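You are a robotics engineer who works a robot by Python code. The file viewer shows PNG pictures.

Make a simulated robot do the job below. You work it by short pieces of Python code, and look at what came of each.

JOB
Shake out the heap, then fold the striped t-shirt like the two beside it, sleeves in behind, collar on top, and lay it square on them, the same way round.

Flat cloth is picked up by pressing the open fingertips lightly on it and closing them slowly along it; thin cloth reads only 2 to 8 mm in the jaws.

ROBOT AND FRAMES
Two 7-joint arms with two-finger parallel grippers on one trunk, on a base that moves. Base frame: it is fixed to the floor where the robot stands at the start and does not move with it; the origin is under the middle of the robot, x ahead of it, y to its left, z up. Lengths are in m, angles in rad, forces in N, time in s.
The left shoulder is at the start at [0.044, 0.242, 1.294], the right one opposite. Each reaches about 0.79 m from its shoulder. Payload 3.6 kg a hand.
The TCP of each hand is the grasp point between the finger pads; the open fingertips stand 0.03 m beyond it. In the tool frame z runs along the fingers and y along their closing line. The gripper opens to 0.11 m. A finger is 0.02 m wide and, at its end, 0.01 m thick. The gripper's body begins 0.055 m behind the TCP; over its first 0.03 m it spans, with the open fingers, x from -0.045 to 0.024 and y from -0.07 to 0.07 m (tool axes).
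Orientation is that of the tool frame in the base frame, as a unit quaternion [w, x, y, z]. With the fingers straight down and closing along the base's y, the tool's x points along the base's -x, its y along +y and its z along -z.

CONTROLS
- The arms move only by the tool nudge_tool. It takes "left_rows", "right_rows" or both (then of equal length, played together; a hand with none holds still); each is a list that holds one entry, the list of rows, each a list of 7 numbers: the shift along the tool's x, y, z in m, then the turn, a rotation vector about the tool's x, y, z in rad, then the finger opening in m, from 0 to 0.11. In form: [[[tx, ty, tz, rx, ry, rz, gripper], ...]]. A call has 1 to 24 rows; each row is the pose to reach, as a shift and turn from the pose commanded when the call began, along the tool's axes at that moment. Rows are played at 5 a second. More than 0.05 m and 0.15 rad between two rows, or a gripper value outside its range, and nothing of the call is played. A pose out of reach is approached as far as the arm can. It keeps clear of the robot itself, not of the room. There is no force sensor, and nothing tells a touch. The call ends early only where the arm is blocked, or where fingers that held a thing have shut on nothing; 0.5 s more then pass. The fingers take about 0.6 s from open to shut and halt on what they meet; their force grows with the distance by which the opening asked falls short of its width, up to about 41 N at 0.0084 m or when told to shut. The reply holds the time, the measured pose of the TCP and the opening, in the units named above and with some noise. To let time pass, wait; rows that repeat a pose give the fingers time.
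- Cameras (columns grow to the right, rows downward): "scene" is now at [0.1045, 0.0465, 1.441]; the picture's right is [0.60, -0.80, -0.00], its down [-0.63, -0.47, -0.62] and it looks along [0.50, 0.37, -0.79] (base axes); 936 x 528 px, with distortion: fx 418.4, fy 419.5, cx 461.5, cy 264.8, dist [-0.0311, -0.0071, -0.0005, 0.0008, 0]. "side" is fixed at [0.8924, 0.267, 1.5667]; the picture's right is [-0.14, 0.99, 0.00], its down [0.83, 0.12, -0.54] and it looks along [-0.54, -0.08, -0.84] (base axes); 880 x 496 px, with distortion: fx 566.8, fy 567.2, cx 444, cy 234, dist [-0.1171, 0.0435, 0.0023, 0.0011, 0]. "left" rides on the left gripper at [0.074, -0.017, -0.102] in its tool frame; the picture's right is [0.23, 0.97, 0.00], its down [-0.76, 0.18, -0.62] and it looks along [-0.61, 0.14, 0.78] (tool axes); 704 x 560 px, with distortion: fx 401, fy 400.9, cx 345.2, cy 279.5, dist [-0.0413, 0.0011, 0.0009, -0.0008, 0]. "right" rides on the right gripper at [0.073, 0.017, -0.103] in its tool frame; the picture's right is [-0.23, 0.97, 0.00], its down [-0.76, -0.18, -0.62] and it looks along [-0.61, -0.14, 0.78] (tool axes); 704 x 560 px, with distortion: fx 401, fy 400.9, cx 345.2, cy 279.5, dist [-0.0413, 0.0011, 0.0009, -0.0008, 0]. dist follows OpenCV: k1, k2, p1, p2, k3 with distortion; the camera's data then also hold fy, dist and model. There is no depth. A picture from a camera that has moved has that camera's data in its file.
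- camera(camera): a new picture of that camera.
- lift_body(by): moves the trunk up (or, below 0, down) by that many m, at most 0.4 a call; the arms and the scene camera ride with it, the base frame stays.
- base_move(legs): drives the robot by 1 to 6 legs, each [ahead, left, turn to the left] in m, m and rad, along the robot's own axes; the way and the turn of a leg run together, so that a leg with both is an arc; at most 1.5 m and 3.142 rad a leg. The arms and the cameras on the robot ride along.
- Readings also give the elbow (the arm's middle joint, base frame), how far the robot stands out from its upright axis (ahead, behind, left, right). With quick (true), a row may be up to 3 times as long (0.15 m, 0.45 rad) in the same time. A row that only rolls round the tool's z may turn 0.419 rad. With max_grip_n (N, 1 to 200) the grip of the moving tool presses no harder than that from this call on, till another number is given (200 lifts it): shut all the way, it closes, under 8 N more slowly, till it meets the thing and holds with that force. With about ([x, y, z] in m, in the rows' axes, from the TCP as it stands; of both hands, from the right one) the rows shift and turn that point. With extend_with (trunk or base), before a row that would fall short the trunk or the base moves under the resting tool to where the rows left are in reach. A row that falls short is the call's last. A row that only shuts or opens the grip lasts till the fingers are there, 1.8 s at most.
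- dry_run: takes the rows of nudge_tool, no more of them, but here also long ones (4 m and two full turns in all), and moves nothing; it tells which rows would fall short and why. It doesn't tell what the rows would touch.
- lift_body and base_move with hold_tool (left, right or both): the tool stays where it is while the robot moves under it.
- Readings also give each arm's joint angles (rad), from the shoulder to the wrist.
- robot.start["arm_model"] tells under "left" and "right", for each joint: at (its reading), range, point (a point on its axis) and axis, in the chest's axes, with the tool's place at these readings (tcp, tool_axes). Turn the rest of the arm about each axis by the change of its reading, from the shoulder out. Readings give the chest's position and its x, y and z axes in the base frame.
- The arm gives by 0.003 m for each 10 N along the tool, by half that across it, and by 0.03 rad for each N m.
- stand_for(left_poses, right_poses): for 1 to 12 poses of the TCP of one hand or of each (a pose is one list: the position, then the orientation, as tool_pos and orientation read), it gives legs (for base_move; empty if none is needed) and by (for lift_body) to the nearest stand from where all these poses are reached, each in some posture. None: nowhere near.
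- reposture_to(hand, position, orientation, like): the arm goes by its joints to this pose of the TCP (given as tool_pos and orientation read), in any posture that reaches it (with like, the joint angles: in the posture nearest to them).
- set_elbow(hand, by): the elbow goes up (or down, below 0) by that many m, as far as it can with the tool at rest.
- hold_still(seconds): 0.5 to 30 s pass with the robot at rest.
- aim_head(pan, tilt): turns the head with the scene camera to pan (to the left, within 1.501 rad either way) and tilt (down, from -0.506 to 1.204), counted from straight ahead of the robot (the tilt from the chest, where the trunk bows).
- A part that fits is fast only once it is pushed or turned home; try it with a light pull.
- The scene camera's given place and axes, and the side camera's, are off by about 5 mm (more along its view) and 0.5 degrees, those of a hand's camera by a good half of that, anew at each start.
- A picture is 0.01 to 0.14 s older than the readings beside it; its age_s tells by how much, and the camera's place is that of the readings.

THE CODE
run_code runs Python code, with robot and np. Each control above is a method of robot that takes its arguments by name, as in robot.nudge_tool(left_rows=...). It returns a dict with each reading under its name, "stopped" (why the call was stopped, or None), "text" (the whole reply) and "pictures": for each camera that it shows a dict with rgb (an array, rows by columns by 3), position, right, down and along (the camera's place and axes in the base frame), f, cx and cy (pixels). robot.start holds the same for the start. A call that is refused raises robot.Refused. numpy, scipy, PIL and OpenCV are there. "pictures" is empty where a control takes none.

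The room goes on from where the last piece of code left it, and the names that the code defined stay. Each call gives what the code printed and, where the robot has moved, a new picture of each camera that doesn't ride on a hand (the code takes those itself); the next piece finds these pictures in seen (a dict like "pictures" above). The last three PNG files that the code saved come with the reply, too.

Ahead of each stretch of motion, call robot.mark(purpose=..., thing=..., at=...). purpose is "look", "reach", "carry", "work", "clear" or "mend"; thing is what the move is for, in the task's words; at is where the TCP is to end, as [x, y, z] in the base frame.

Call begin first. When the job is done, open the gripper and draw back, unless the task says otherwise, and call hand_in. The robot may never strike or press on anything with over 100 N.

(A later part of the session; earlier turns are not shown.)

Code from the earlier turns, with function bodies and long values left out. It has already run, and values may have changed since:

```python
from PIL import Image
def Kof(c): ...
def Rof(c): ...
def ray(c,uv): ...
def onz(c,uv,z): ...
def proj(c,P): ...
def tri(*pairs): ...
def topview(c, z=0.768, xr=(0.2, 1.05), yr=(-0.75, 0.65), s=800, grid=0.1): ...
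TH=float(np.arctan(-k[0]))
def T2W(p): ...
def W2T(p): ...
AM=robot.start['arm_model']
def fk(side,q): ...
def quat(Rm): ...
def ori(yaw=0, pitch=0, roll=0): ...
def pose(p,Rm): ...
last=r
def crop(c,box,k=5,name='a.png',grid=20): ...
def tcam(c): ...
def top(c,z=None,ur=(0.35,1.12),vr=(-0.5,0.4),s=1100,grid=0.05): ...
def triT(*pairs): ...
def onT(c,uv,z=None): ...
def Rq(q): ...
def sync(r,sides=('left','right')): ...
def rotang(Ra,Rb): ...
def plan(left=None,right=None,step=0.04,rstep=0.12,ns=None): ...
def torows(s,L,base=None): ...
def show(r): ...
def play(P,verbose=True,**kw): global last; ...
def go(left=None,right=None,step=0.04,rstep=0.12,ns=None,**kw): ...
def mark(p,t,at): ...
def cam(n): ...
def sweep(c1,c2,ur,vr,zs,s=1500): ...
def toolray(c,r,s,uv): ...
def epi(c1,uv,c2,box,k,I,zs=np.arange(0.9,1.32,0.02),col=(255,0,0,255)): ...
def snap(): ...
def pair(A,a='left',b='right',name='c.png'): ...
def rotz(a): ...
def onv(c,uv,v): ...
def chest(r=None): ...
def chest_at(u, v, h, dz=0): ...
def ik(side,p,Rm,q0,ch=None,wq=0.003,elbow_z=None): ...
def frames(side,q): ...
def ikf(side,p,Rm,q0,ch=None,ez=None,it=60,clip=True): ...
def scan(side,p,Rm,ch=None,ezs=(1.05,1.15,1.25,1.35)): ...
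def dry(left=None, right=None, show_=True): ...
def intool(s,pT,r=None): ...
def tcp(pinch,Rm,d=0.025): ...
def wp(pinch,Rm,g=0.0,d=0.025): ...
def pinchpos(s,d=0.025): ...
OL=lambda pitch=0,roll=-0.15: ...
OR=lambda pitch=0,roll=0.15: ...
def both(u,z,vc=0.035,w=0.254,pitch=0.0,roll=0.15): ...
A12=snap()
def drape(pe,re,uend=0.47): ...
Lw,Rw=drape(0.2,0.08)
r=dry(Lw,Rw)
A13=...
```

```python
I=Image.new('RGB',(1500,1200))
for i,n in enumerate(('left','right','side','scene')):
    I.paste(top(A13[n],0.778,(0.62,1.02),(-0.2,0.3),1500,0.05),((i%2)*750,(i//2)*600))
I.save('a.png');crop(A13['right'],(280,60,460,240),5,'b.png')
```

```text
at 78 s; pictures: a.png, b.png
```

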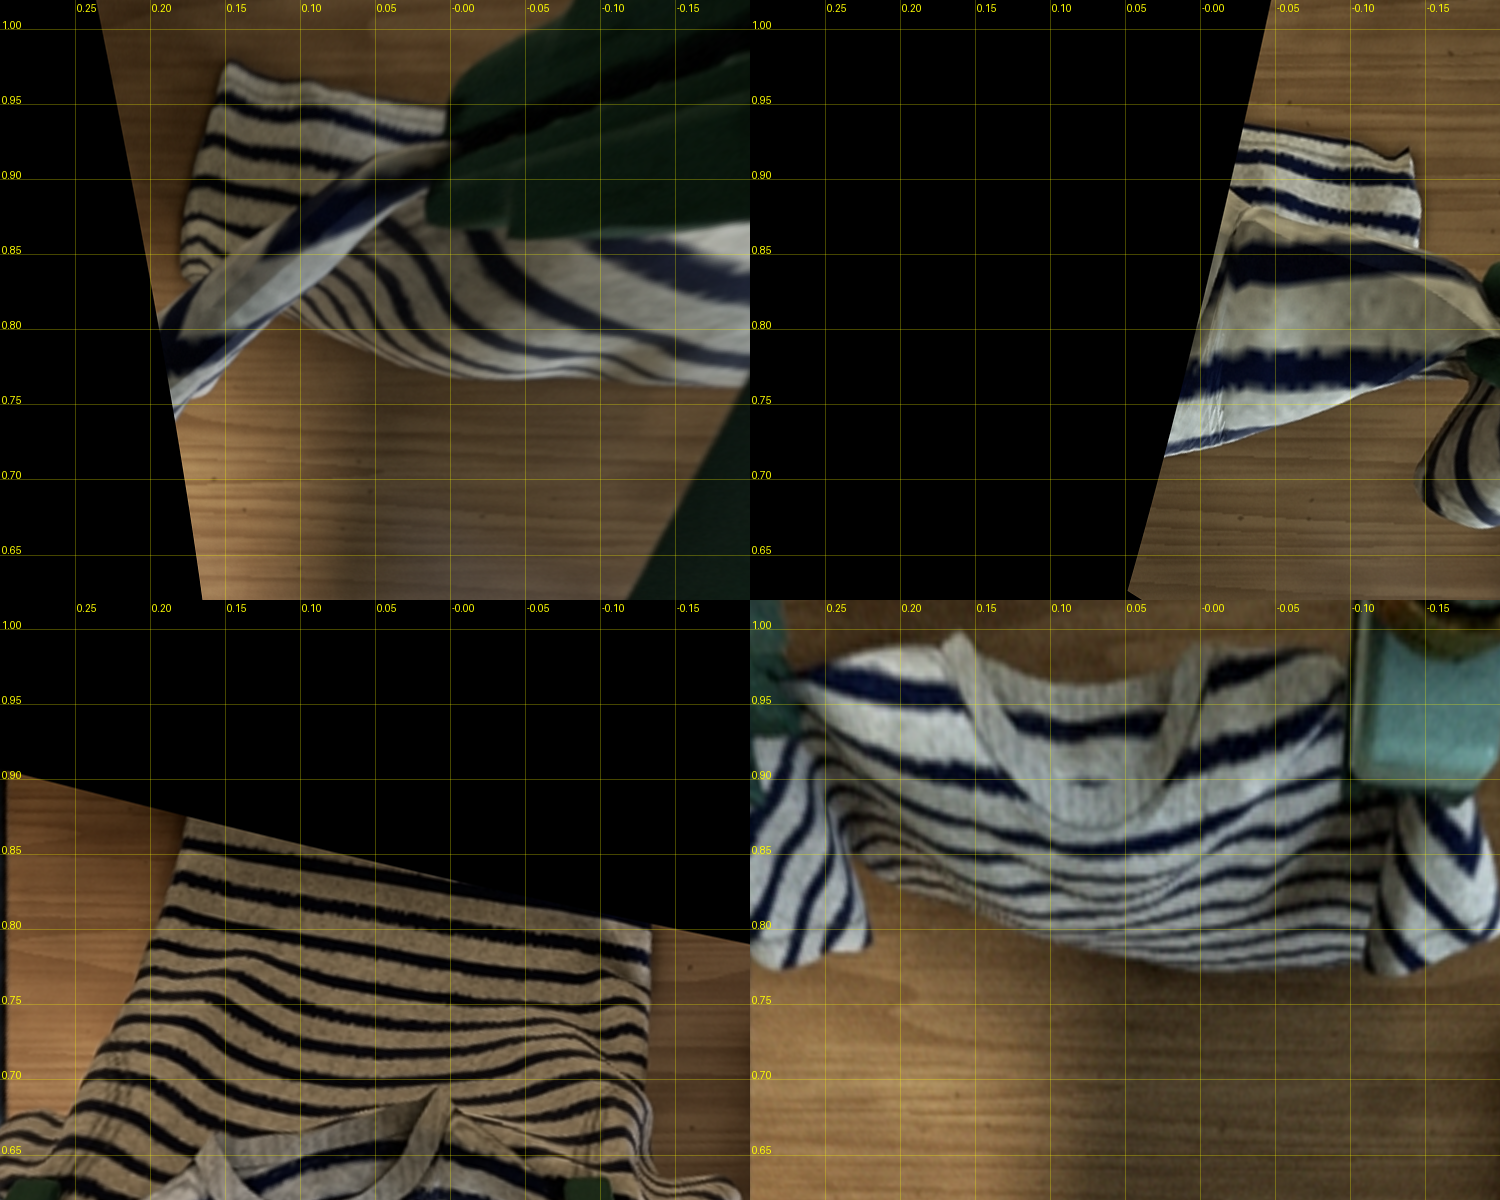

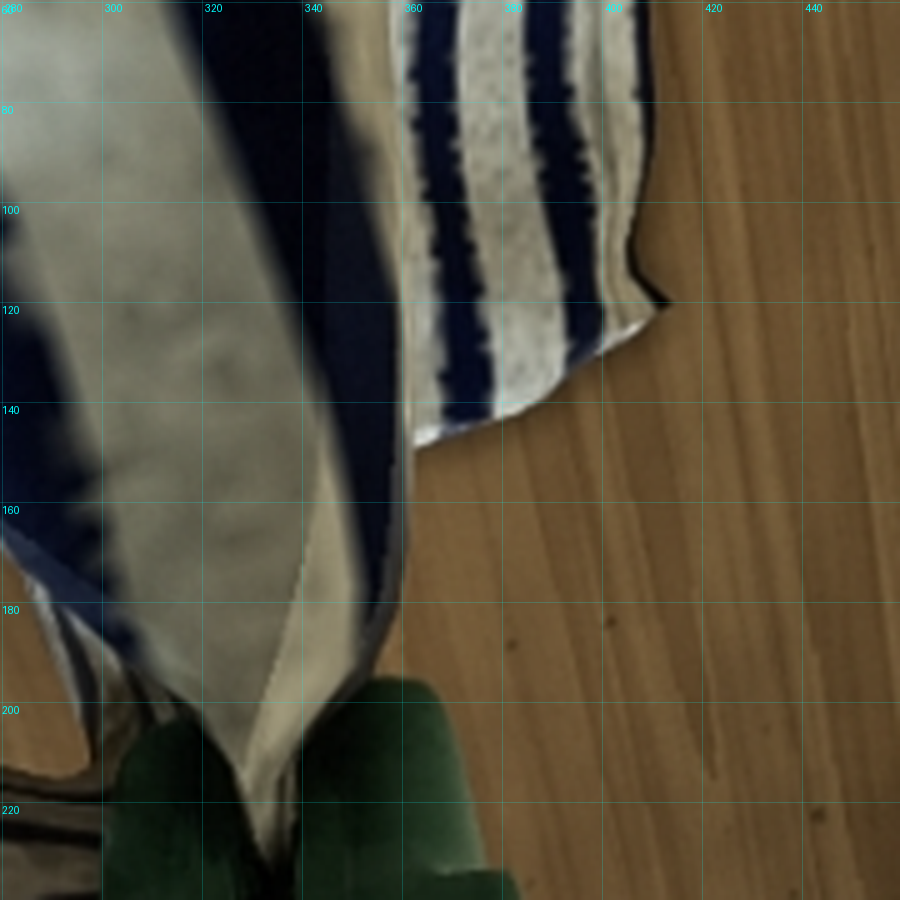

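```python
seq=[both(0.58,0.905,0.03,pitch=0.4,roll=0.08),both(0.50,0.83,0.03,pitch=0.2,roll=0.08),both(0.47,0.808,0.03,pitch=0.2,roll=0.08)]
Lw=[a for a,b in seq];Rw=[b for a,b in seq]
r=dry(Lw,Rw)
if 'every row' in r['text']:
    go(Lw,Rw,step=0.03,rstep=0.1,ns=[0,0,2])
    A14=snap();pair(A14)
    top(A14['side'],0.778,(0.35,0.95),(-0.3,0.35),1600).save('a.png')
```

```text
every row is in reach
["left joints allow a turn about the tool's z of: [3.84, -3.84]", "right joints allow a turn about the tool's z of: [2.618, -3.665]"]
left T [0.466 0.159 0.834] cmd [0.465 0.159 0.832] rot err 0.004 gap 0.0024 elbow [0.352 0.439 1.106] q [0.611, 0.88, -1.487, 2.145, 0.857, -1.464, 0.271]
right T [ 0.464 -0.099  0.833] cmd [ 0.465 -0.099  0.832] rot err 0.003 gap 0.0024 elbow [ 0.528 -0.312  1.204] q [1.417, 0.204, -2.412, 2.016, -2.84, 1.171, 0.398]
t 81.5 stopped None chest [ 0.213 -0.024  1.295]
at 82 s; pictures: scene, side, c.png, a.png
```

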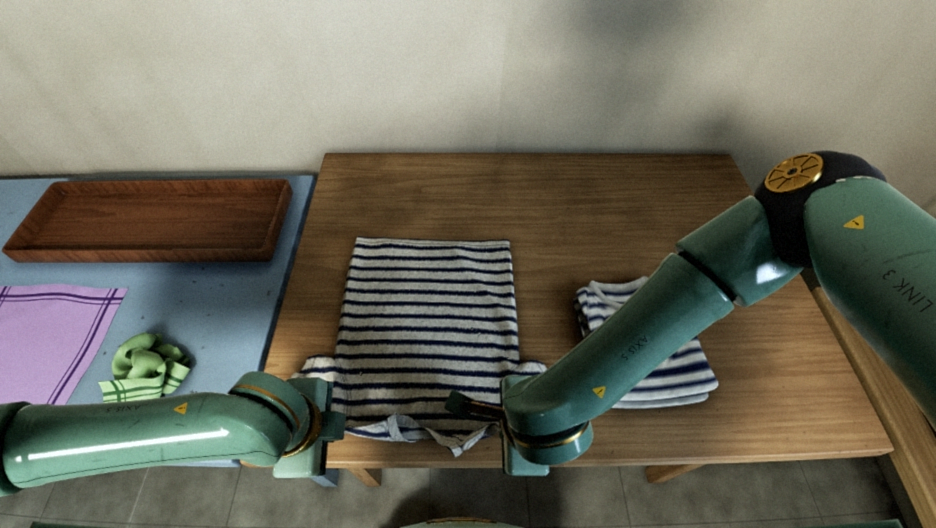

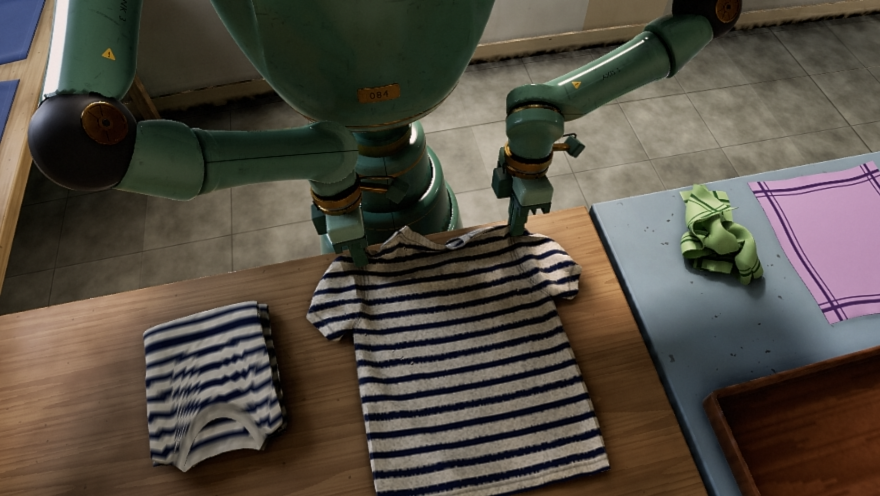

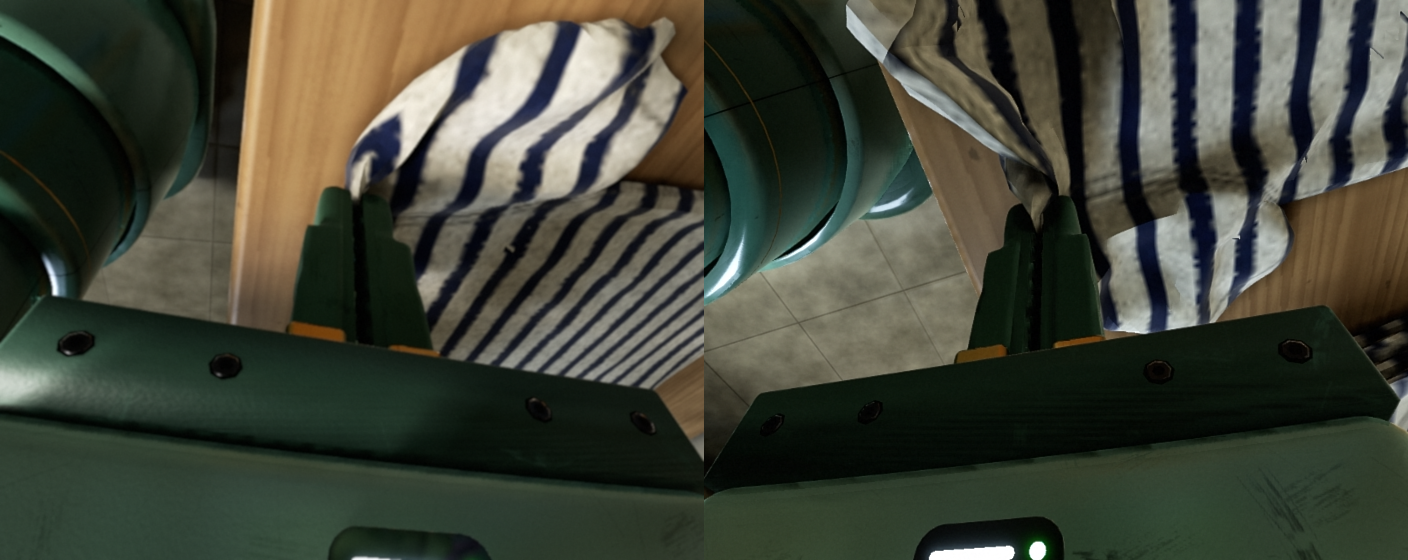

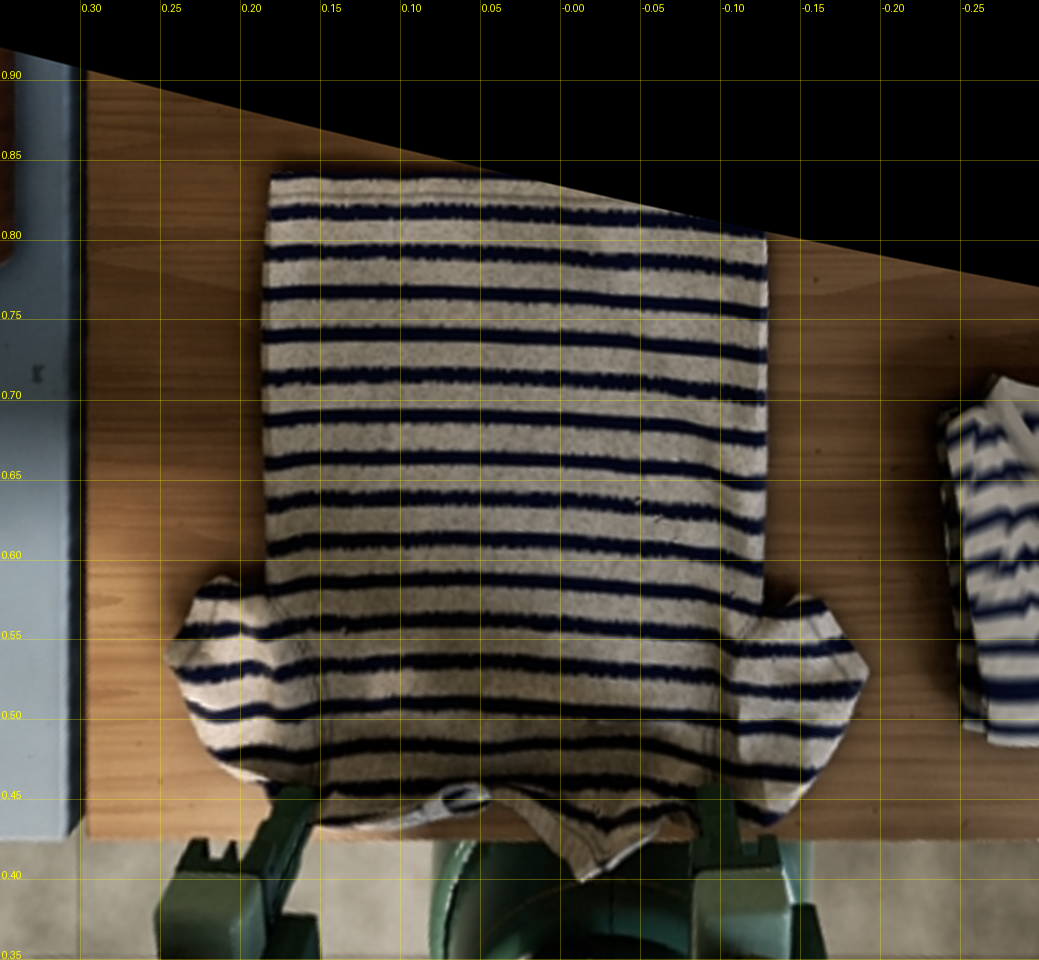

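```python
def best(side,p,Rm,ch,sg):
    out=None
    rg=np.array(AM[side]['range'])
    zsh=ch[0][2]
    for ez in zsh+np.array([-0.25,-0.2,-0.15,-0.1,-0.05,0.0]):
        for q5 in (1.0,-2.0):
            q,e,pts=ikf(side,p,Rm,[1.0,0.6,-1.1,1.3,q5,sg*1.4,0],ch,ez,clip=False,it=40)
            q[4:]=(q[4:]+np.pi)%(2*np.pi)-np.pi
            if e<1.5e-3 and q[5]*sg>0:
                m=np.minimum(q-rg[:,0],rg[:,1]-q)[:6].min()
                if out is None or m>out[0]: out=(m,np.round(q,2),np.round(pts[3],2))
                break
    return out
for name,h,dz,L,R in [
  ('right flap, no turn',0,-0.1,[((0.52,-0.17,0.815),ori(0,0,0)),((0.52,0.08,0.83),ori(0,0,0))],[((0.80,-0.12,0.81),ori(0,0.5,0)),((0.80,0.0,0.82),ori(0,0.6,0))]),
  ('right flap, turned',-0.5,-0.1,[((0.805,-0.12,0.815),ori(0,0.25,0)),((0.805,0.0,0.83),ori(0,0.25,0))],[((0.52,-0.18,0.815),ori(0,0,0)),((0.52,0.08,0.83),ori(0,0,0.2))]),
  ('left flap, turned',0.6,-0.1,[((0.52,0.24,0.815),ori(0,0,0)),((0.52,-0.02,0.83),ori(0,0,0))],[((0.805,0.175,0.815),ori(0,0.35,0)),((0.805,0.05,0.83),ori(0,0.35,0))]),
  ('left flap, no turn',0,-0.1,[((0.80,0.175,0.81),ori(0,0.5,0)),((0.80,0.05,0.82),ori(0,0.5,0))],[((0.52,0.24,0.815),ori(0,0,0)),((0.52,-0.02,0.83),ori(0,0,0))])]:
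    print(name);ch=chest_at(0.19,-0.022,h,dz)
    for s,W in(('left',L),('right',R)):
        for p,Rm in W: print('  ',s,p,best(s,p,Rm,ch,-1),best(s,p,Rm,ch,1))
```

```text
right flap, no turn
   left (0.52, -0.17, 0.815) (np.float64(0.1606917401432482), array([ 1.12, -0.24, -1.64,  1.27,  1.63, -1.79,  2.11]), array([0.49, 0.12, 1.04])) (np.float64(0.16070469692520664), array([ 1.12, -0.24, -1.64,  1.27, -2.63,  1.79, -2.15]), array([0.49, 0.12, 1.04]))
   left (0.52, 0.08, 0.83) (np.float64(0.4656306334994871), array([ 0.82,  0.54, -1.26,  2.05,  1.63, -2.14,  2.08]), array([0.43, 0.35, 0.99])) (np.float64(0.46548835758786167), array([ 1.51,  0.49, -2.05,  2.05, -2.33,  1.37, -1.87]), array([0.52, 0.34, 1.14]))
   right (0.8, -0.12, 0.81) (np.float64(0.6463281784255153), array([ 1.12,  0.24, -1.39,  1.09,  1.03, -1.26,  1.35]), array([ 0.5 , -0.31,  1.04])) (np.float64(0.3665577637294599), array([ 1.34,  0.24, -1.81,  1.1 , -2.5 ,  1.06, -2.24]), array([ 0.53, -0.31,  1.09]))
   right (0.8, 0.0, 0.82) (np.float64(0.3063504848590717), array([ 1.12, -0.1 , -1.38,  0.82,  0.83, -1.25,  1.45]), array([ 0.5 , -0.21,  1.04])) (np.float64(0.28922490805765144), array([ 1.34, -0.11, -1.91,  0.82, -2.52,  1.06, -2.09]), array([ 0.52, -0.2 ,  1.09]))
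right flap, turned
   left (0.805, -0.12, 0.815) (np.float64(0.8314465769859092), array([ 1.3 ,  0.43, -1.64,  1.11,  1.52, -1.39,  1.7 ]), array([0.64, 0.13, 1.09])) (np.float64(0.47953262027247767), array([ 1.52,  0.37, -2.09,  1.11, -2.  ,  1.12, -2.07]), array([0.65, 0.1 , 1.14]))
   left (0.805, 0.0, 0.83) (np.float64(1.0320100954180482), array([ 0.93,  0.75, -1.06,  1.48,  1.36, -1.68,  1.64]), array([0.61, 0.25, 1.04])) (np.float64(0.5936753793603624), array([ 1.47,  0.79, -1.91,  1.48, -2.27,  1.23, -2.12]), array([0.65, 0.23, 1.14]))
   right (0.52, -0.18, 0.815) (np.float64(0.5569106333303238), array([ 1.15,  0.16, -1.61,  1.62,  1.63, -1.79,  1.55]), array([ 0.34, -0.41,  1.04])) (np.float64(0.522542465701568), array([ 1.34,  0.12, -1.84,  1.62, -2.34,  1.53, -2.51]), array([ 0.37, -0.41,  1.09]))
   right (0.52, 0.08, 0.83) None None
left flap, turned
   left (0.52, 0.24, 0.815) (np.float64(0.6745183308498748), array([ 1.13,  0.27, -1.51,  1.54,  1.64, -1.79,  1.23]), array([0.28, 0.4 , 1.04])) (np.float64(0.5443072069304997), array([ 1.33,  0.26, -1.78,  1.54, -2.32,  1.53, -2.83]), array([0.3 , 0.41, 1.09]))
   left (0.52, -0.02, 0.83) (np.float64(0.04492463493164478), array([ 1.09, -0.36, -1.67,  1.3 ,  1.64, -1.86,  1.68]), array([0.36, 0.22, 1.04])) (np.float64(0.044756235052036075), array([ 1.09, -0.36, -1.67,  1.3 , -2.68,  1.86, -2.64]), array([0.36, 0.22, 1.04]))
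   right (0.805, 0.175, 0.815) (np.float64(0.6535990176981084), array([ 1.32,  0.25, -1.69,  0.89,  1.47, -1.35,  1.79]), array([ 0.63, -0.07,  1.09])) (np.float64(0.42454607567953184), array([ 1.32,  0.25, -1.69,  0.89, -2.44,  1.35, -2.11]), array([ 0.63, -0.07,  1.09]))
   right (0.805, 0.05, 0.83) (np.float64(1.0622947898949149), array([ 0.99,  0.67, -1.16,  1.45,  1.25, -1.69,  1.85]), array([ 0.64, -0.22,  1.04])) (np.float64(0.47970833599605855), array([ 1.49,  0.67, -1.96,  1.45, -2.38,  1.25, -1.88]), array([ 0.67, -0.2 ,  1.14]))
left flap, no turn
   left (0.8, 0.175, 0.81) (np.float64(0.8902606929428944), array([ 1.07,  0.49, -1.31,  1.23,  1.06, -1.2 ,  1.19]), array([0.48, 0.34, 1.04])) (np.float64(0.401264174354091), array([ 1.53,  0.42, -2.16,  1.23, -2.23,  0.77, -2.12]), array([0.52, 0.32, 1.14]))
   left (0.8, 0.05, 0.82) (np.float64(0.5935728825841836), array([ 1.33,  0.19, -1.78,  1.08,  1.23, -1.12,  1.49]), array([0.53, 0.25, 1.09])) (np.float64(0.3738117846538622), array([ 1.54,  0.11, -2.19,  1.08, -2.17,  0.87, -2.04]), array([0.54, 0.23, 1.14]))
   right (0.52, 0.24, 0.815) None None
   right (0.52, -0.02, 0.83) (np.float64(0.6300843006086744), array([ 1.14,  0.23, -1.62,  1.82,  1.65, -1.86,  2.2 ]), array([ 0.51, -0.31,  1.04])) (np.float64(0.5318167277104312), array([ 1.52,  0.13, -2.03,  1.82, -2.2 ,  1.36, -1.76]), array([ 0.54, -0.28,  1.14]))
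at 82 s; pictures: none, as the robot has not moved
```

```python
def bothg(u,z,g,**k):
    a,b=both(u,z,**k);return (a[0],a[1],g),(b[0],b[1],g)
seq=[bothg(0.466,0.804,0.0,vc=0.03,pitch=0.15,roll=0.08),bothg(0.460,0.804,0.035,vc=0.03,pitch=0.1,roll=0.08),bothg(0.452,0.806,0.04,vc=0.03,pitch=0.05,roll=0.08),bothg(0.44,0.822,0.04,vc=0.03,pitch=0.0,roll=0.08),bothg(0.44,0.86,0.045,vc=0.03,w=0.29,pitch=0.0,roll=0.05),bothg(0.49,0.92,0.045,vc=0.03,w=0.48,pitch=0.0,roll=0.0)]
Lw=[a for a,b in seq];Rw=[b for a,b in seq]
r=dry(Lw,Rw)
if 'every row' in r['text']:
    mark("clear","the t-shirt's shoulders",Lw[-1][0])
    go(Lw,Rw,ns=[1,2,2,2,0,0])
    A15=snap()
    top(A15['side'],0.778,(0.35,0.95),(-0.3,0.35),1600).save('a.png');top(A15['scene'],0.778,(0.35,0.95),(-0.3,0.35),1600).save('b.png')
```

```text
every row is in reach
["left joints allow a turn about the tool's z of: [2.967, -2.967]", "right joints allow a turn about the tool's z of: [3.84, -2.967]"]
left T [0.49  0.27  0.946] cmd [0.49  0.27  0.945] rot err 0.007 gap 0.0452 elbow [0.334 0.503 1.212] q [0.89, 1.241, -1.356, 2.279, 1.539, -1.609, -0.012]
right T [ 0.489 -0.21   0.945] cmd [ 0.49  -0.21   0.945] rot err 0.004 gap 0.0459 elbow [ 0.482 -0.453  1.294] q [1.714, 0.703, -2.293, 2.267, -2.337, 1.21, -0.246]
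t 85.8 stopped None chest [ 0.213 -0.024  1.296]
at 86 s; pictures: scene, side, a.png, b.png
```

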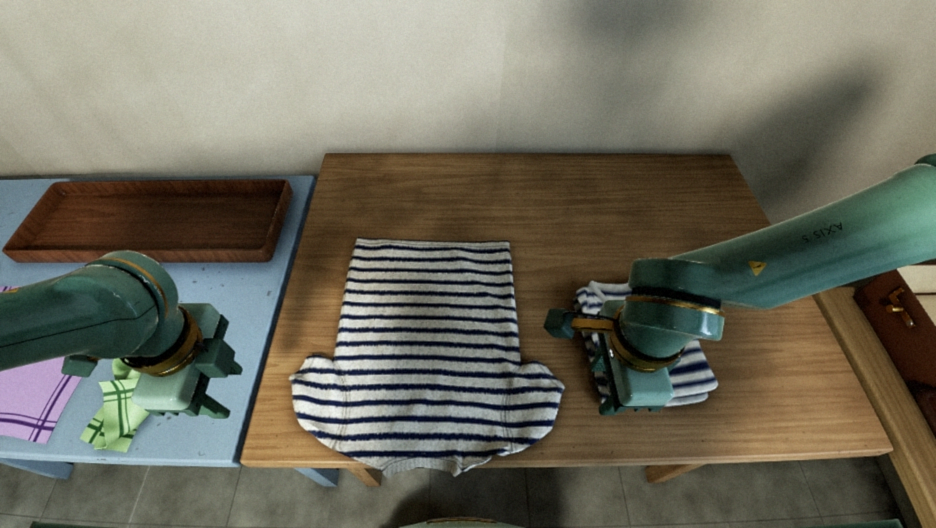

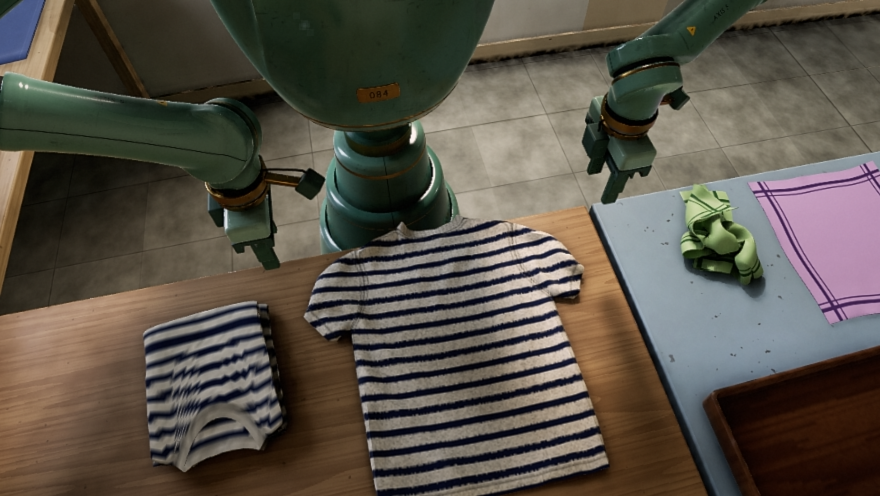

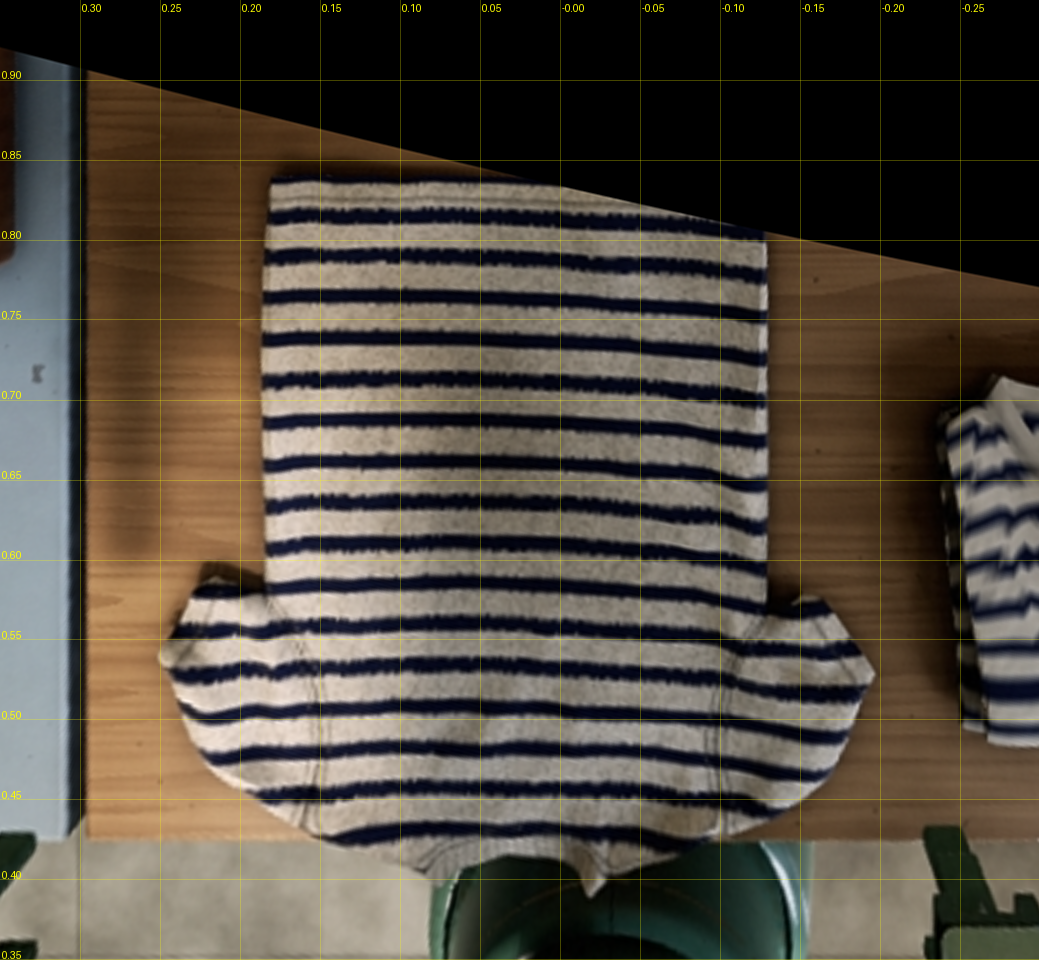

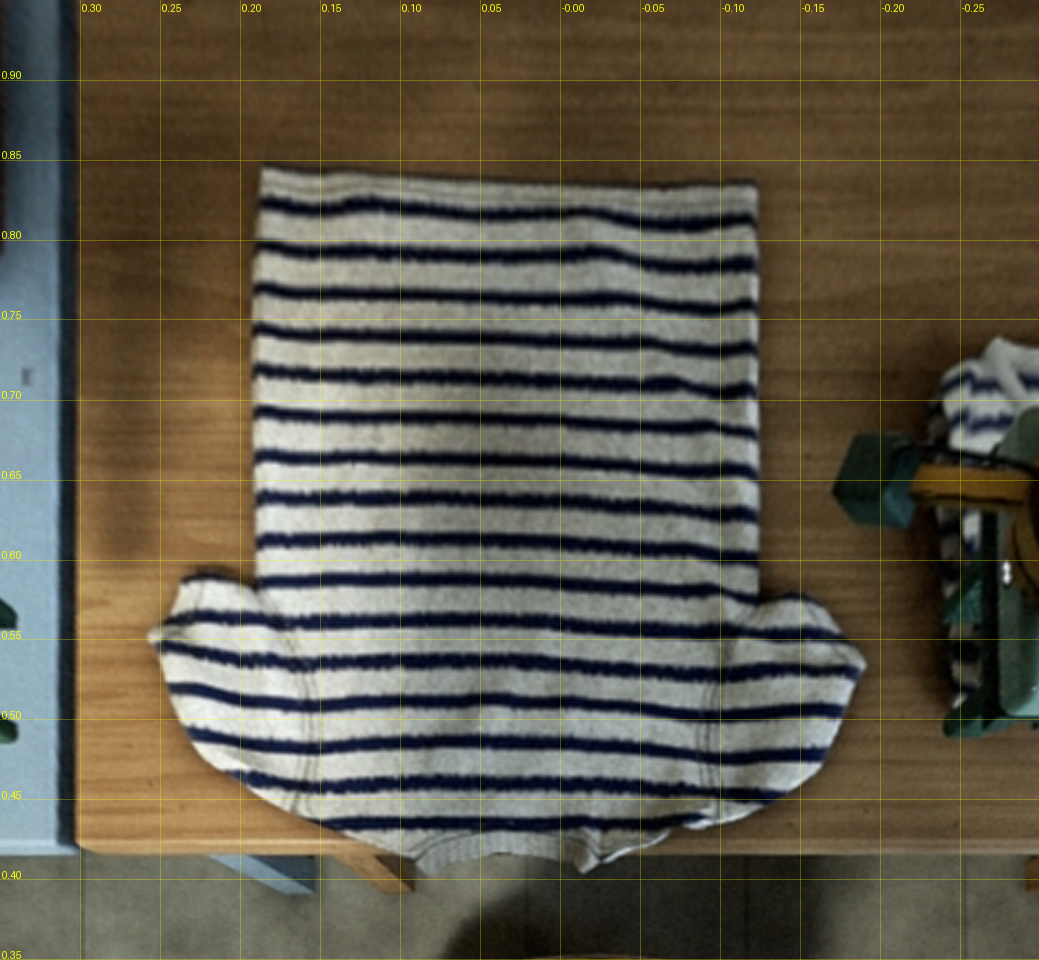

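```python
def margin(side,p,Rm,ch,sg):
    b=best(side,p,Rm,ch,sg)
    return -1 if b is None else round(float(min(b[0],b[1][3]-0.45)),2)
PI=np.pi
print('right flap')
for ub,vb,h,dz in [(0.19,-0.022,-0.4,0),(0.22,-0.022,-0.3,0),(0.22,-0.022,-0.4,0),(0.22,0.02,-0.4,0),(0.22,-0.022,-0.3,-0.08),(0.22,0.02,-0.3,-0.08),(0.19,-0.022,-0.35,-0.1)]:
    ch=chest_at(ub,vb,h,dz)
    print(ub,vb,h,dz,[margin('left',(0.80,v,z),ori(0,0.35),ch,-1) for v,z in((-0.112,0.81),(-0.005,0.825))],[margin('right',(0.525,v,z),ori(-PI,0,ro),ch,1) for v,z,ro in((-0.175,0.812,0),(-0.06,0.92,0),(0.045,0.83,0.0),(0.04,0.83,0.25))])
print('left flap')
for ub,vb,h,dz in [(0.22,0.04,0.4,0),(0.22,0.04,0.5,0),(0.22,0.04,0.3,-0.08),(0.22,0.04,0.4,-0.08),(0.22,0.02,0.45,-0.08),(0.22,-0.022,0.5,-0.08),(0.19,-0.022,0.55,-0.1)]:
    ch=chest_at(ub,vb,h,dz)
    print(ub,vb,h,dz,[margin('right',(0.805,v,z),ori(-PI,0.35),ch,1) for v,z in((0.17,0.81),(0.065,0.825))],[margin('left',(0.535,v,z),ori(0,0,ro),ch,-1) for v,z,ro in((0.232,0.812,0),(0.12,0.92,0),(0.012,0.83,0.0),(0.017,0.83,-0.25))])
def onu(c,uv,u):
    d=W2T(ray(c,uv));o=W2T(c['position']);return o+d*((u-o[0])/d[:,0])[:,None]
for u in(0.28,0.31,0.34): print(onu(A15['side'],[(380,130),(380,95)],u))
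```

```text
right flap
0.19 -0.022 -0.4 0 [0.15, 0.69] [0.5, 0.29, -1, 0.12]
0.22 -0.022 -0.3 0 [0.14, 0.7] [0.39, 0.42, 0.1, 0.27]
0.22 -0.022 -0.4 0 [0.4, 0.84] [0.44, 0.32, 0.01, 0.17]
0.22 0.02 -0.4 0 [0.11, 0.73] [0.42, 0.45, 0.13, 0.3]
0.22 -0.022 -0.3 -0.08 [0.56, 0.92] [0.45, 0.44, 0.12, 0.29]
0.22 0.02 -0.3 -0.08 [0.32, 0.79] [0.43, 0.57, 0.26, 0.42]
0.19 -0.022 -0.35 -0.1 [0.53, 0.92] [0.49, 0.38, 0.06, 0.22]
left flap
0.22 0.04 0.4 0 [0.04, 0.41] [0.73, 0.49, 0.14, 0.29]
0.22 0.04 0.5 0 [0.35, 0.45] [0.62, 0.39, 0.04, 0.19]
0.22 0.04 0.3 -0.08 [0.27, 0.43] [0.66, 0.6, 0.27, 0.43]
0.22 0.04 0.4 -0.08 [0.51, 0.46] [0.75, 0.5, 0.17, 0.33]
0.22 0.02 0.45 -0.08 [0.5, 0.47] [0.78, 0.5, 0.19, 0.34]
0.22 -0.022 0.5 -0.08 [0.34, 0.46] [0.81, 0.57, 0.26, 0.41]
0.19 -0.022 0.55 -0.1 [0.33, 0.56] [0.68, 0.46, 0.16, 0.3]
[[ 0.28  -0.027  0.889]
 [ 0.28  -0.02   0.964]]
[[ 0.31  -0.029  0.92 ]
 [ 0.31  -0.023  0.992]]
[[ 0.34  -0.031  0.952]
 [ 0.34  -0.025  1.02 ]]
at 86 s; pictures: none, as the robot has not moved
```

```python
def basepose(r=None):
    r=r or last;x,y,h=r['robot x, y, heading'];p=W2T((x,y,0));return p[0],p[1],h-TH
def drive(u,v,h,**kw):
    global last
    u0,v0,h0=basepose();dh=h-h0
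    d=rotz(-(h0+dh/2))@np.array([u-u0,v-v0,0]);k=1/np.sinc(dh/2/np.pi)
    r=robot.base_move(legs=[[float(d[0]*k),float(d[1]*k),float(dh)]],**kw);last=r;sync(r);print('base',np.round(basepose(),3),r['stopped']);return r
def lift(by,**kw):
    global last
    r=robot.lift_body(by=by,**kw);last=r;sync(r);show(r);print(r['chest axes']);return r
mark("reach","the t-shirt's hem corner and sleeve on the right",(0.80,-0.112,0.87))
drive(0.21,-0.01,-0.32)
lift(-0.08)
Rfar=ori(-PI,0.35);Rnear=ori(-PI)
Lw=[((0.70,0.03,0.90),ori(-2.35,0.18),0.045),((0.785,-0.112,0.875),Rfar,0.045),((0.80,-0.112,0.81),Rfar,0.045),((0.80,-0.06,0.86),Rfar,0.0),((0.80,-0.005,0.825),Rfar,0.0)]
Rw=[((0.49,-0.22,0.90),ori(-2.5),0.045),((0.525,-0.178,0.875),Rnear,0.045),((0.525,-0.178,0.812),Rnear,0.045),((0.525,-0.06,0.92),Rnear,0.0),((0.525,0.045,0.83),ori(-PI,0,0.1),0.0)]
r=dry(Lw,Rw)
```

```text
base [ 0.208 -0.011 -0.337] None
left T [0.59  0.17  0.866] cmd [0.59  0.17  0.866] rot err 0.000 gap 0.0452 elbow [0.519 0.444 1.123] q [0.749, 1.265, -1.175, 2.344, 1.517, -1.656, 0.014]
right T [ 0.435 -0.284  0.866] cmd [ 0.435 -0.284  0.866] rot err 0.000 gap 0.0459 elbow [ 0.332 -0.534  1.16 ] q [1.513, 0.831, -2.019, 2.335, -2.519, 1.491, -0.394]
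t 88.9 stopped None chest [ 0.251 -0.025  1.216]
[[0.992, 0.0276, -0.1229], [-0.0278, 0.9996, -0.0001], [0.1229, 0.0035, 0.9924]]
every row is in reach
at 89 s; pictures: scene, side
```

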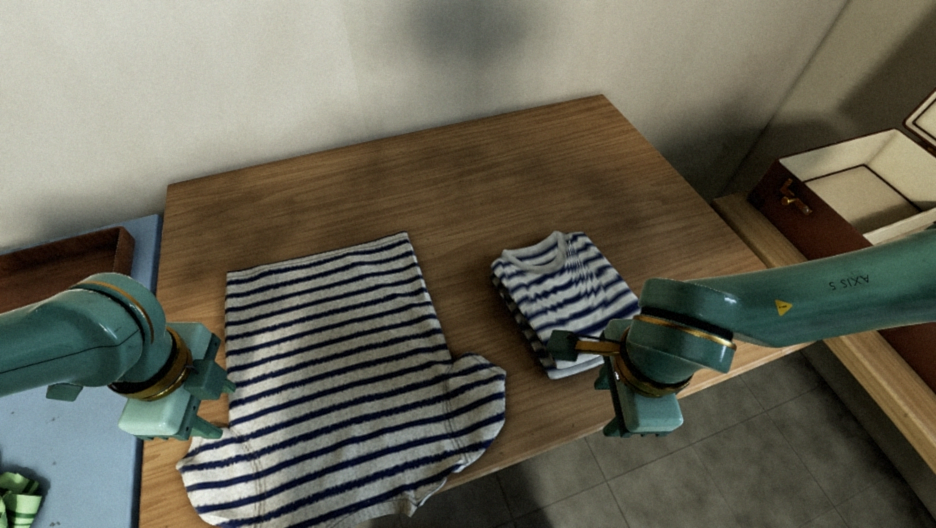

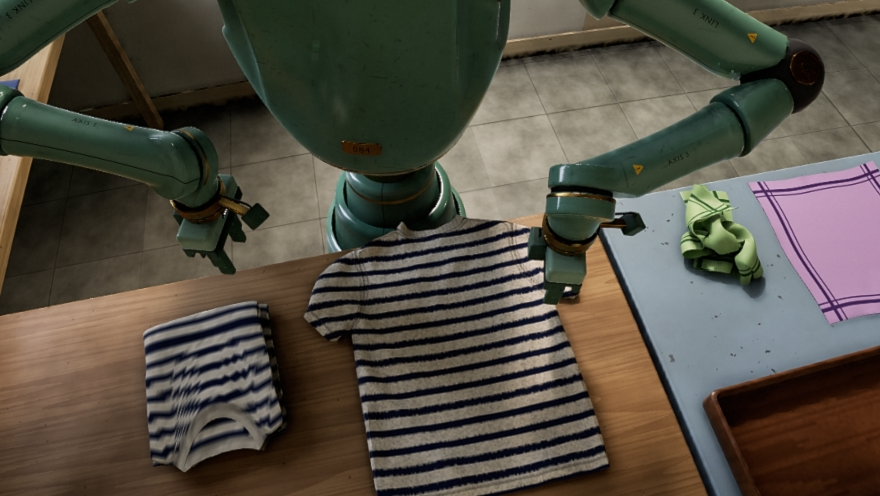

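```python
for pf in (0.15,0.25,0.35):
    Rfar=ori(-PI,pf)
    Lw=[((0.70,0.03,0.885),ori(-2.5,pf/2),0.045),((0.80,-0.112,0.865),Rfar,0.045),((0.807,-0.112,0.805),Rfar,0.045),((0.807,-0.06,0.86),Rfar,0.0),((0.807,-0.005,0.825),Rfar,0.0)]
    Rw=[((0.48,-0.23,0.885),ori(-2.5),0.045),((0.525,-0.178,0.87),Rnear,0.045),((0.525,-0.178,0.805),Rnear,0.045),((0.525,-0.06,0.92),Rnear,0.0),((0.525,0.05,0.83),ori(-PI,0,0.0),0.0)]
    r=dry(Lw,Rw)
    if 'every row' in r['text']: break
print(pf)
if 'every row' in r['text']:
    go(Lw[:2],Rw[:2],rstep=0.14)
    B1=snap();pair(B1)
    I=Image.new('RGB',(1600,800))
    I.paste(top(B1['left'],0.781,(0.70,0.90),(-0.2,0.0),4000,0.02),(0,0));I.paste(top(B1['right'],0.785,(0.43,0.63),(-0.26,-0.06),4000,0.02),(800,0));I.save('a.png')
```

```text
every row is in reach
0.15
["left joints allow a turn about the tool's z of: [1.396, -4.538]", "right joints allow a turn about the tool's z of: [2.443, -4.189]"]
left T [ 0.799 -0.112  0.864] cmd [ 0.8   -0.112  0.865] rot err 0.003 gap 0.0452 elbow [0.623 0.136 1.072] q [1.189, 0.19, -1.187, 1.07, 1.435, -1.801, -1.456]
right T [ 0.525 -0.178  0.869] cmd [ 0.525 -0.178  0.87 ] rot err 0.007 gap 0.0459 elbow [ 0.415 -0.443  1.093] q [1.286, 0.415, -1.658, 1.984, -2.576, 1.806, 0.707]
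t 91.5 stopped None chest [ 0.252 -0.025  1.216]
at 92 s; pictures: scene, side, c.png, a.png
```

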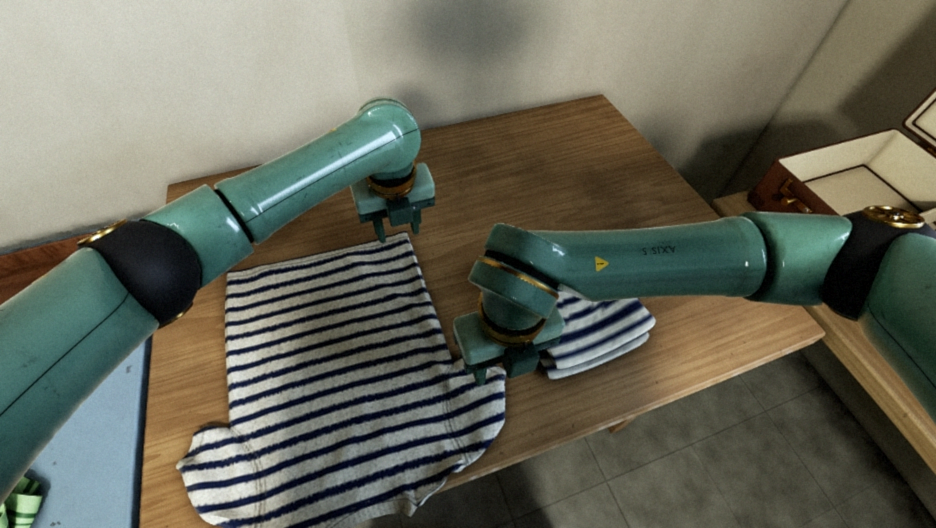

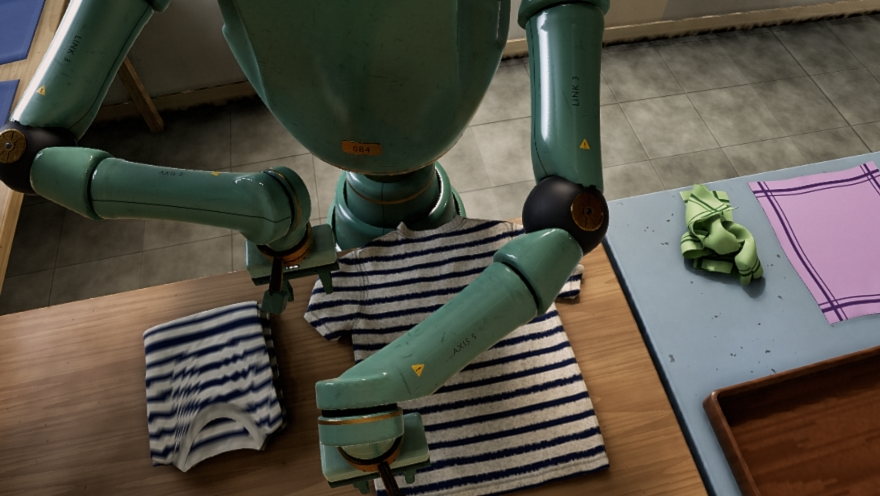

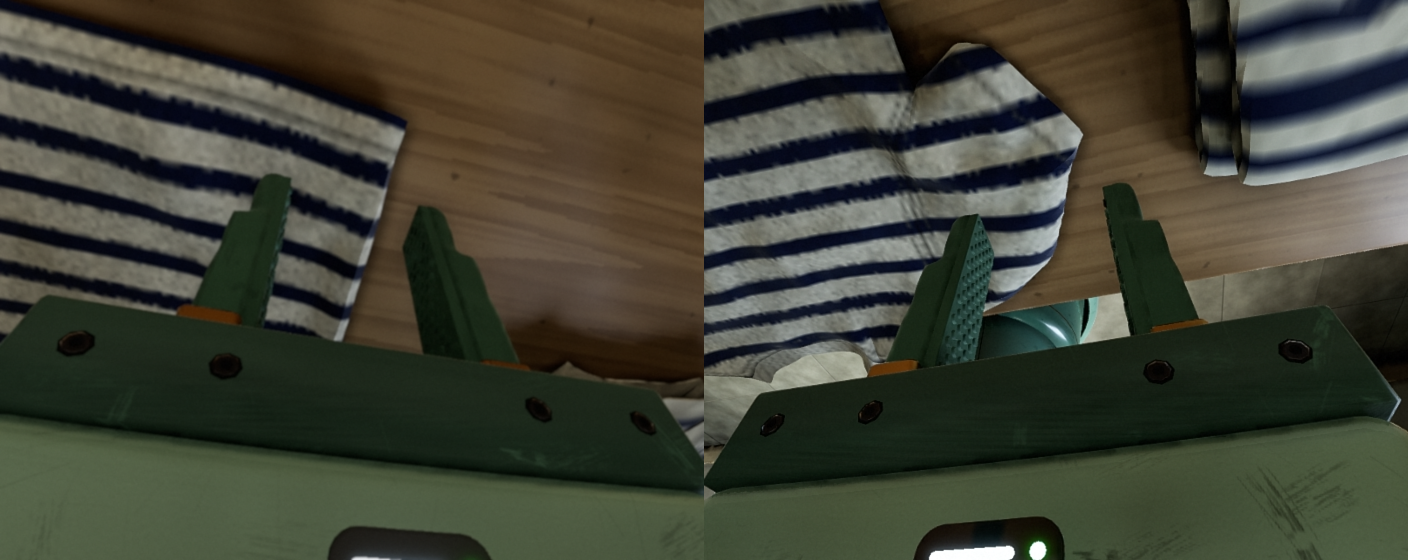

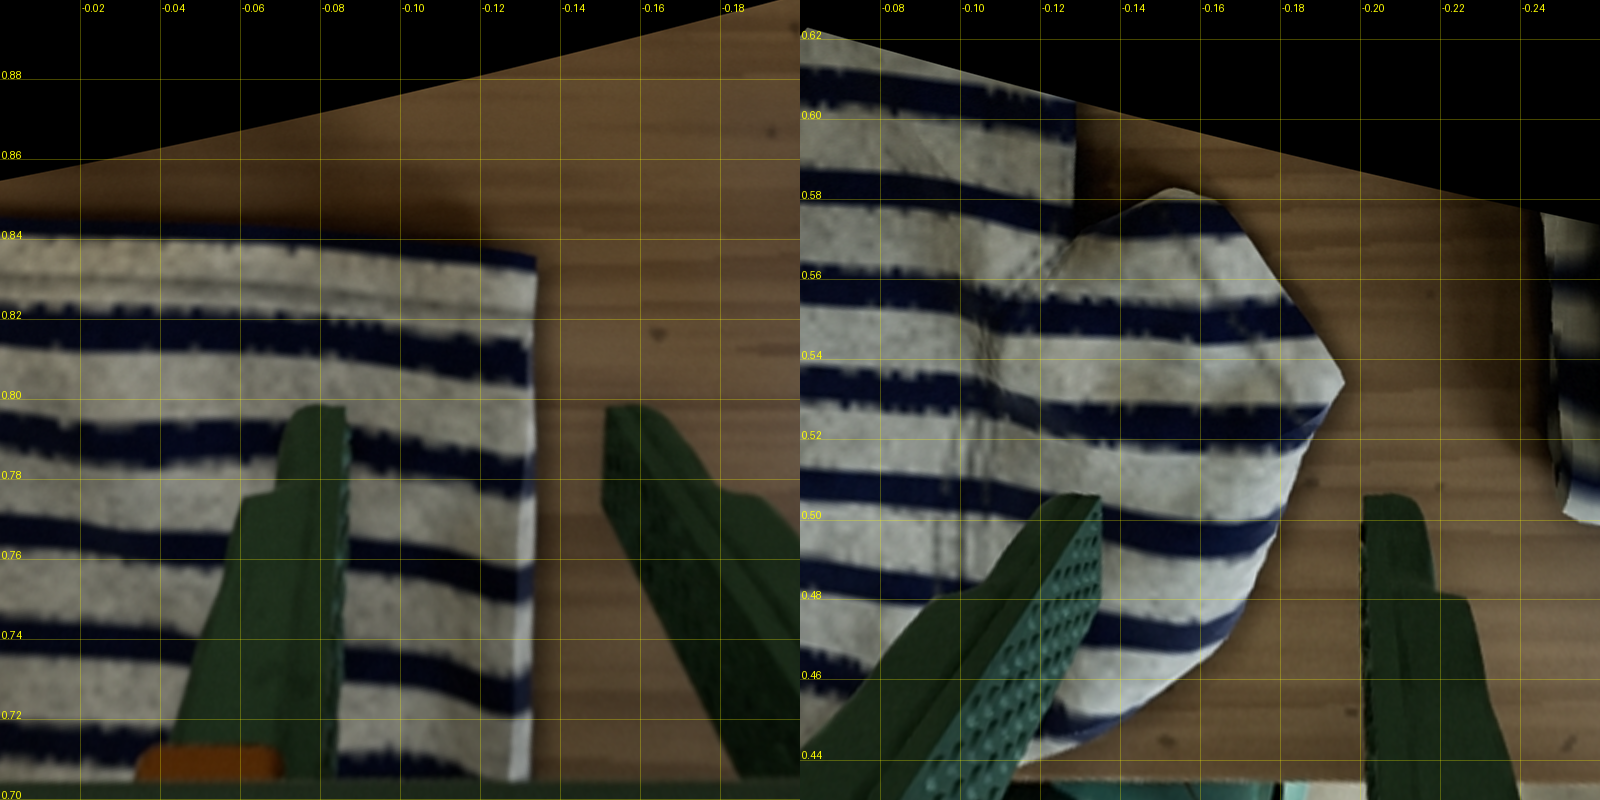

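```python
mark("reach","the t-shirt's hem corner and sleeve on the right",(0.806,-0.117,0.807))
go([((0.806,-0.117,0.825),Rfar,0.045),((0.806,-0.117,0.807),Rfar,0.045)],[((0.522,-0.173,0.825),Rnear,0.045),((0.522,-0.173,0.807),Rnear,0.045)],ns=[2,2])
B2=snap();pair(B2)
np.set_printoptions(precision=4)
r=robot.camera(camera='side');print(W2T(r['left_tool_pos']) if 'left_tool_pos' in r else r.keys(), W2T(r['right_tool_pos']) if 'right_tool_pos' in r else '')
```

```text
["left joints allow a turn about the tool's z of: [1.396, -5.061]", "right joints allow a turn about the tool's z of: [2.443, -4.363]"]
left T [ 0.805 -0.118  0.819] cmd [ 0.806 -0.117  0.807] rot err 0.022 gap 0.0456 elbow [0.609 0.105 1.064] q [1.161, 0.084, -1.208, 0.82, 1.316, -1.623, -1.618]
right T [ 0.522 -0.172  0.814] cmd [ 0.522 -0.173  0.807] rot err 0.018 gap 0.0425 elbow [ 0.409 -0.433  1.07 ] q [1.21, 0.387, -1.742, 1.873, -2.601, 1.642, 0.749]
t 92.9 stopped None chest [ 0.248 -0.025  1.217]
dict_keys(['stopped', 'text', 'taken', 'pictures'])
at 93 s; pictures: scene, side, c.png
```

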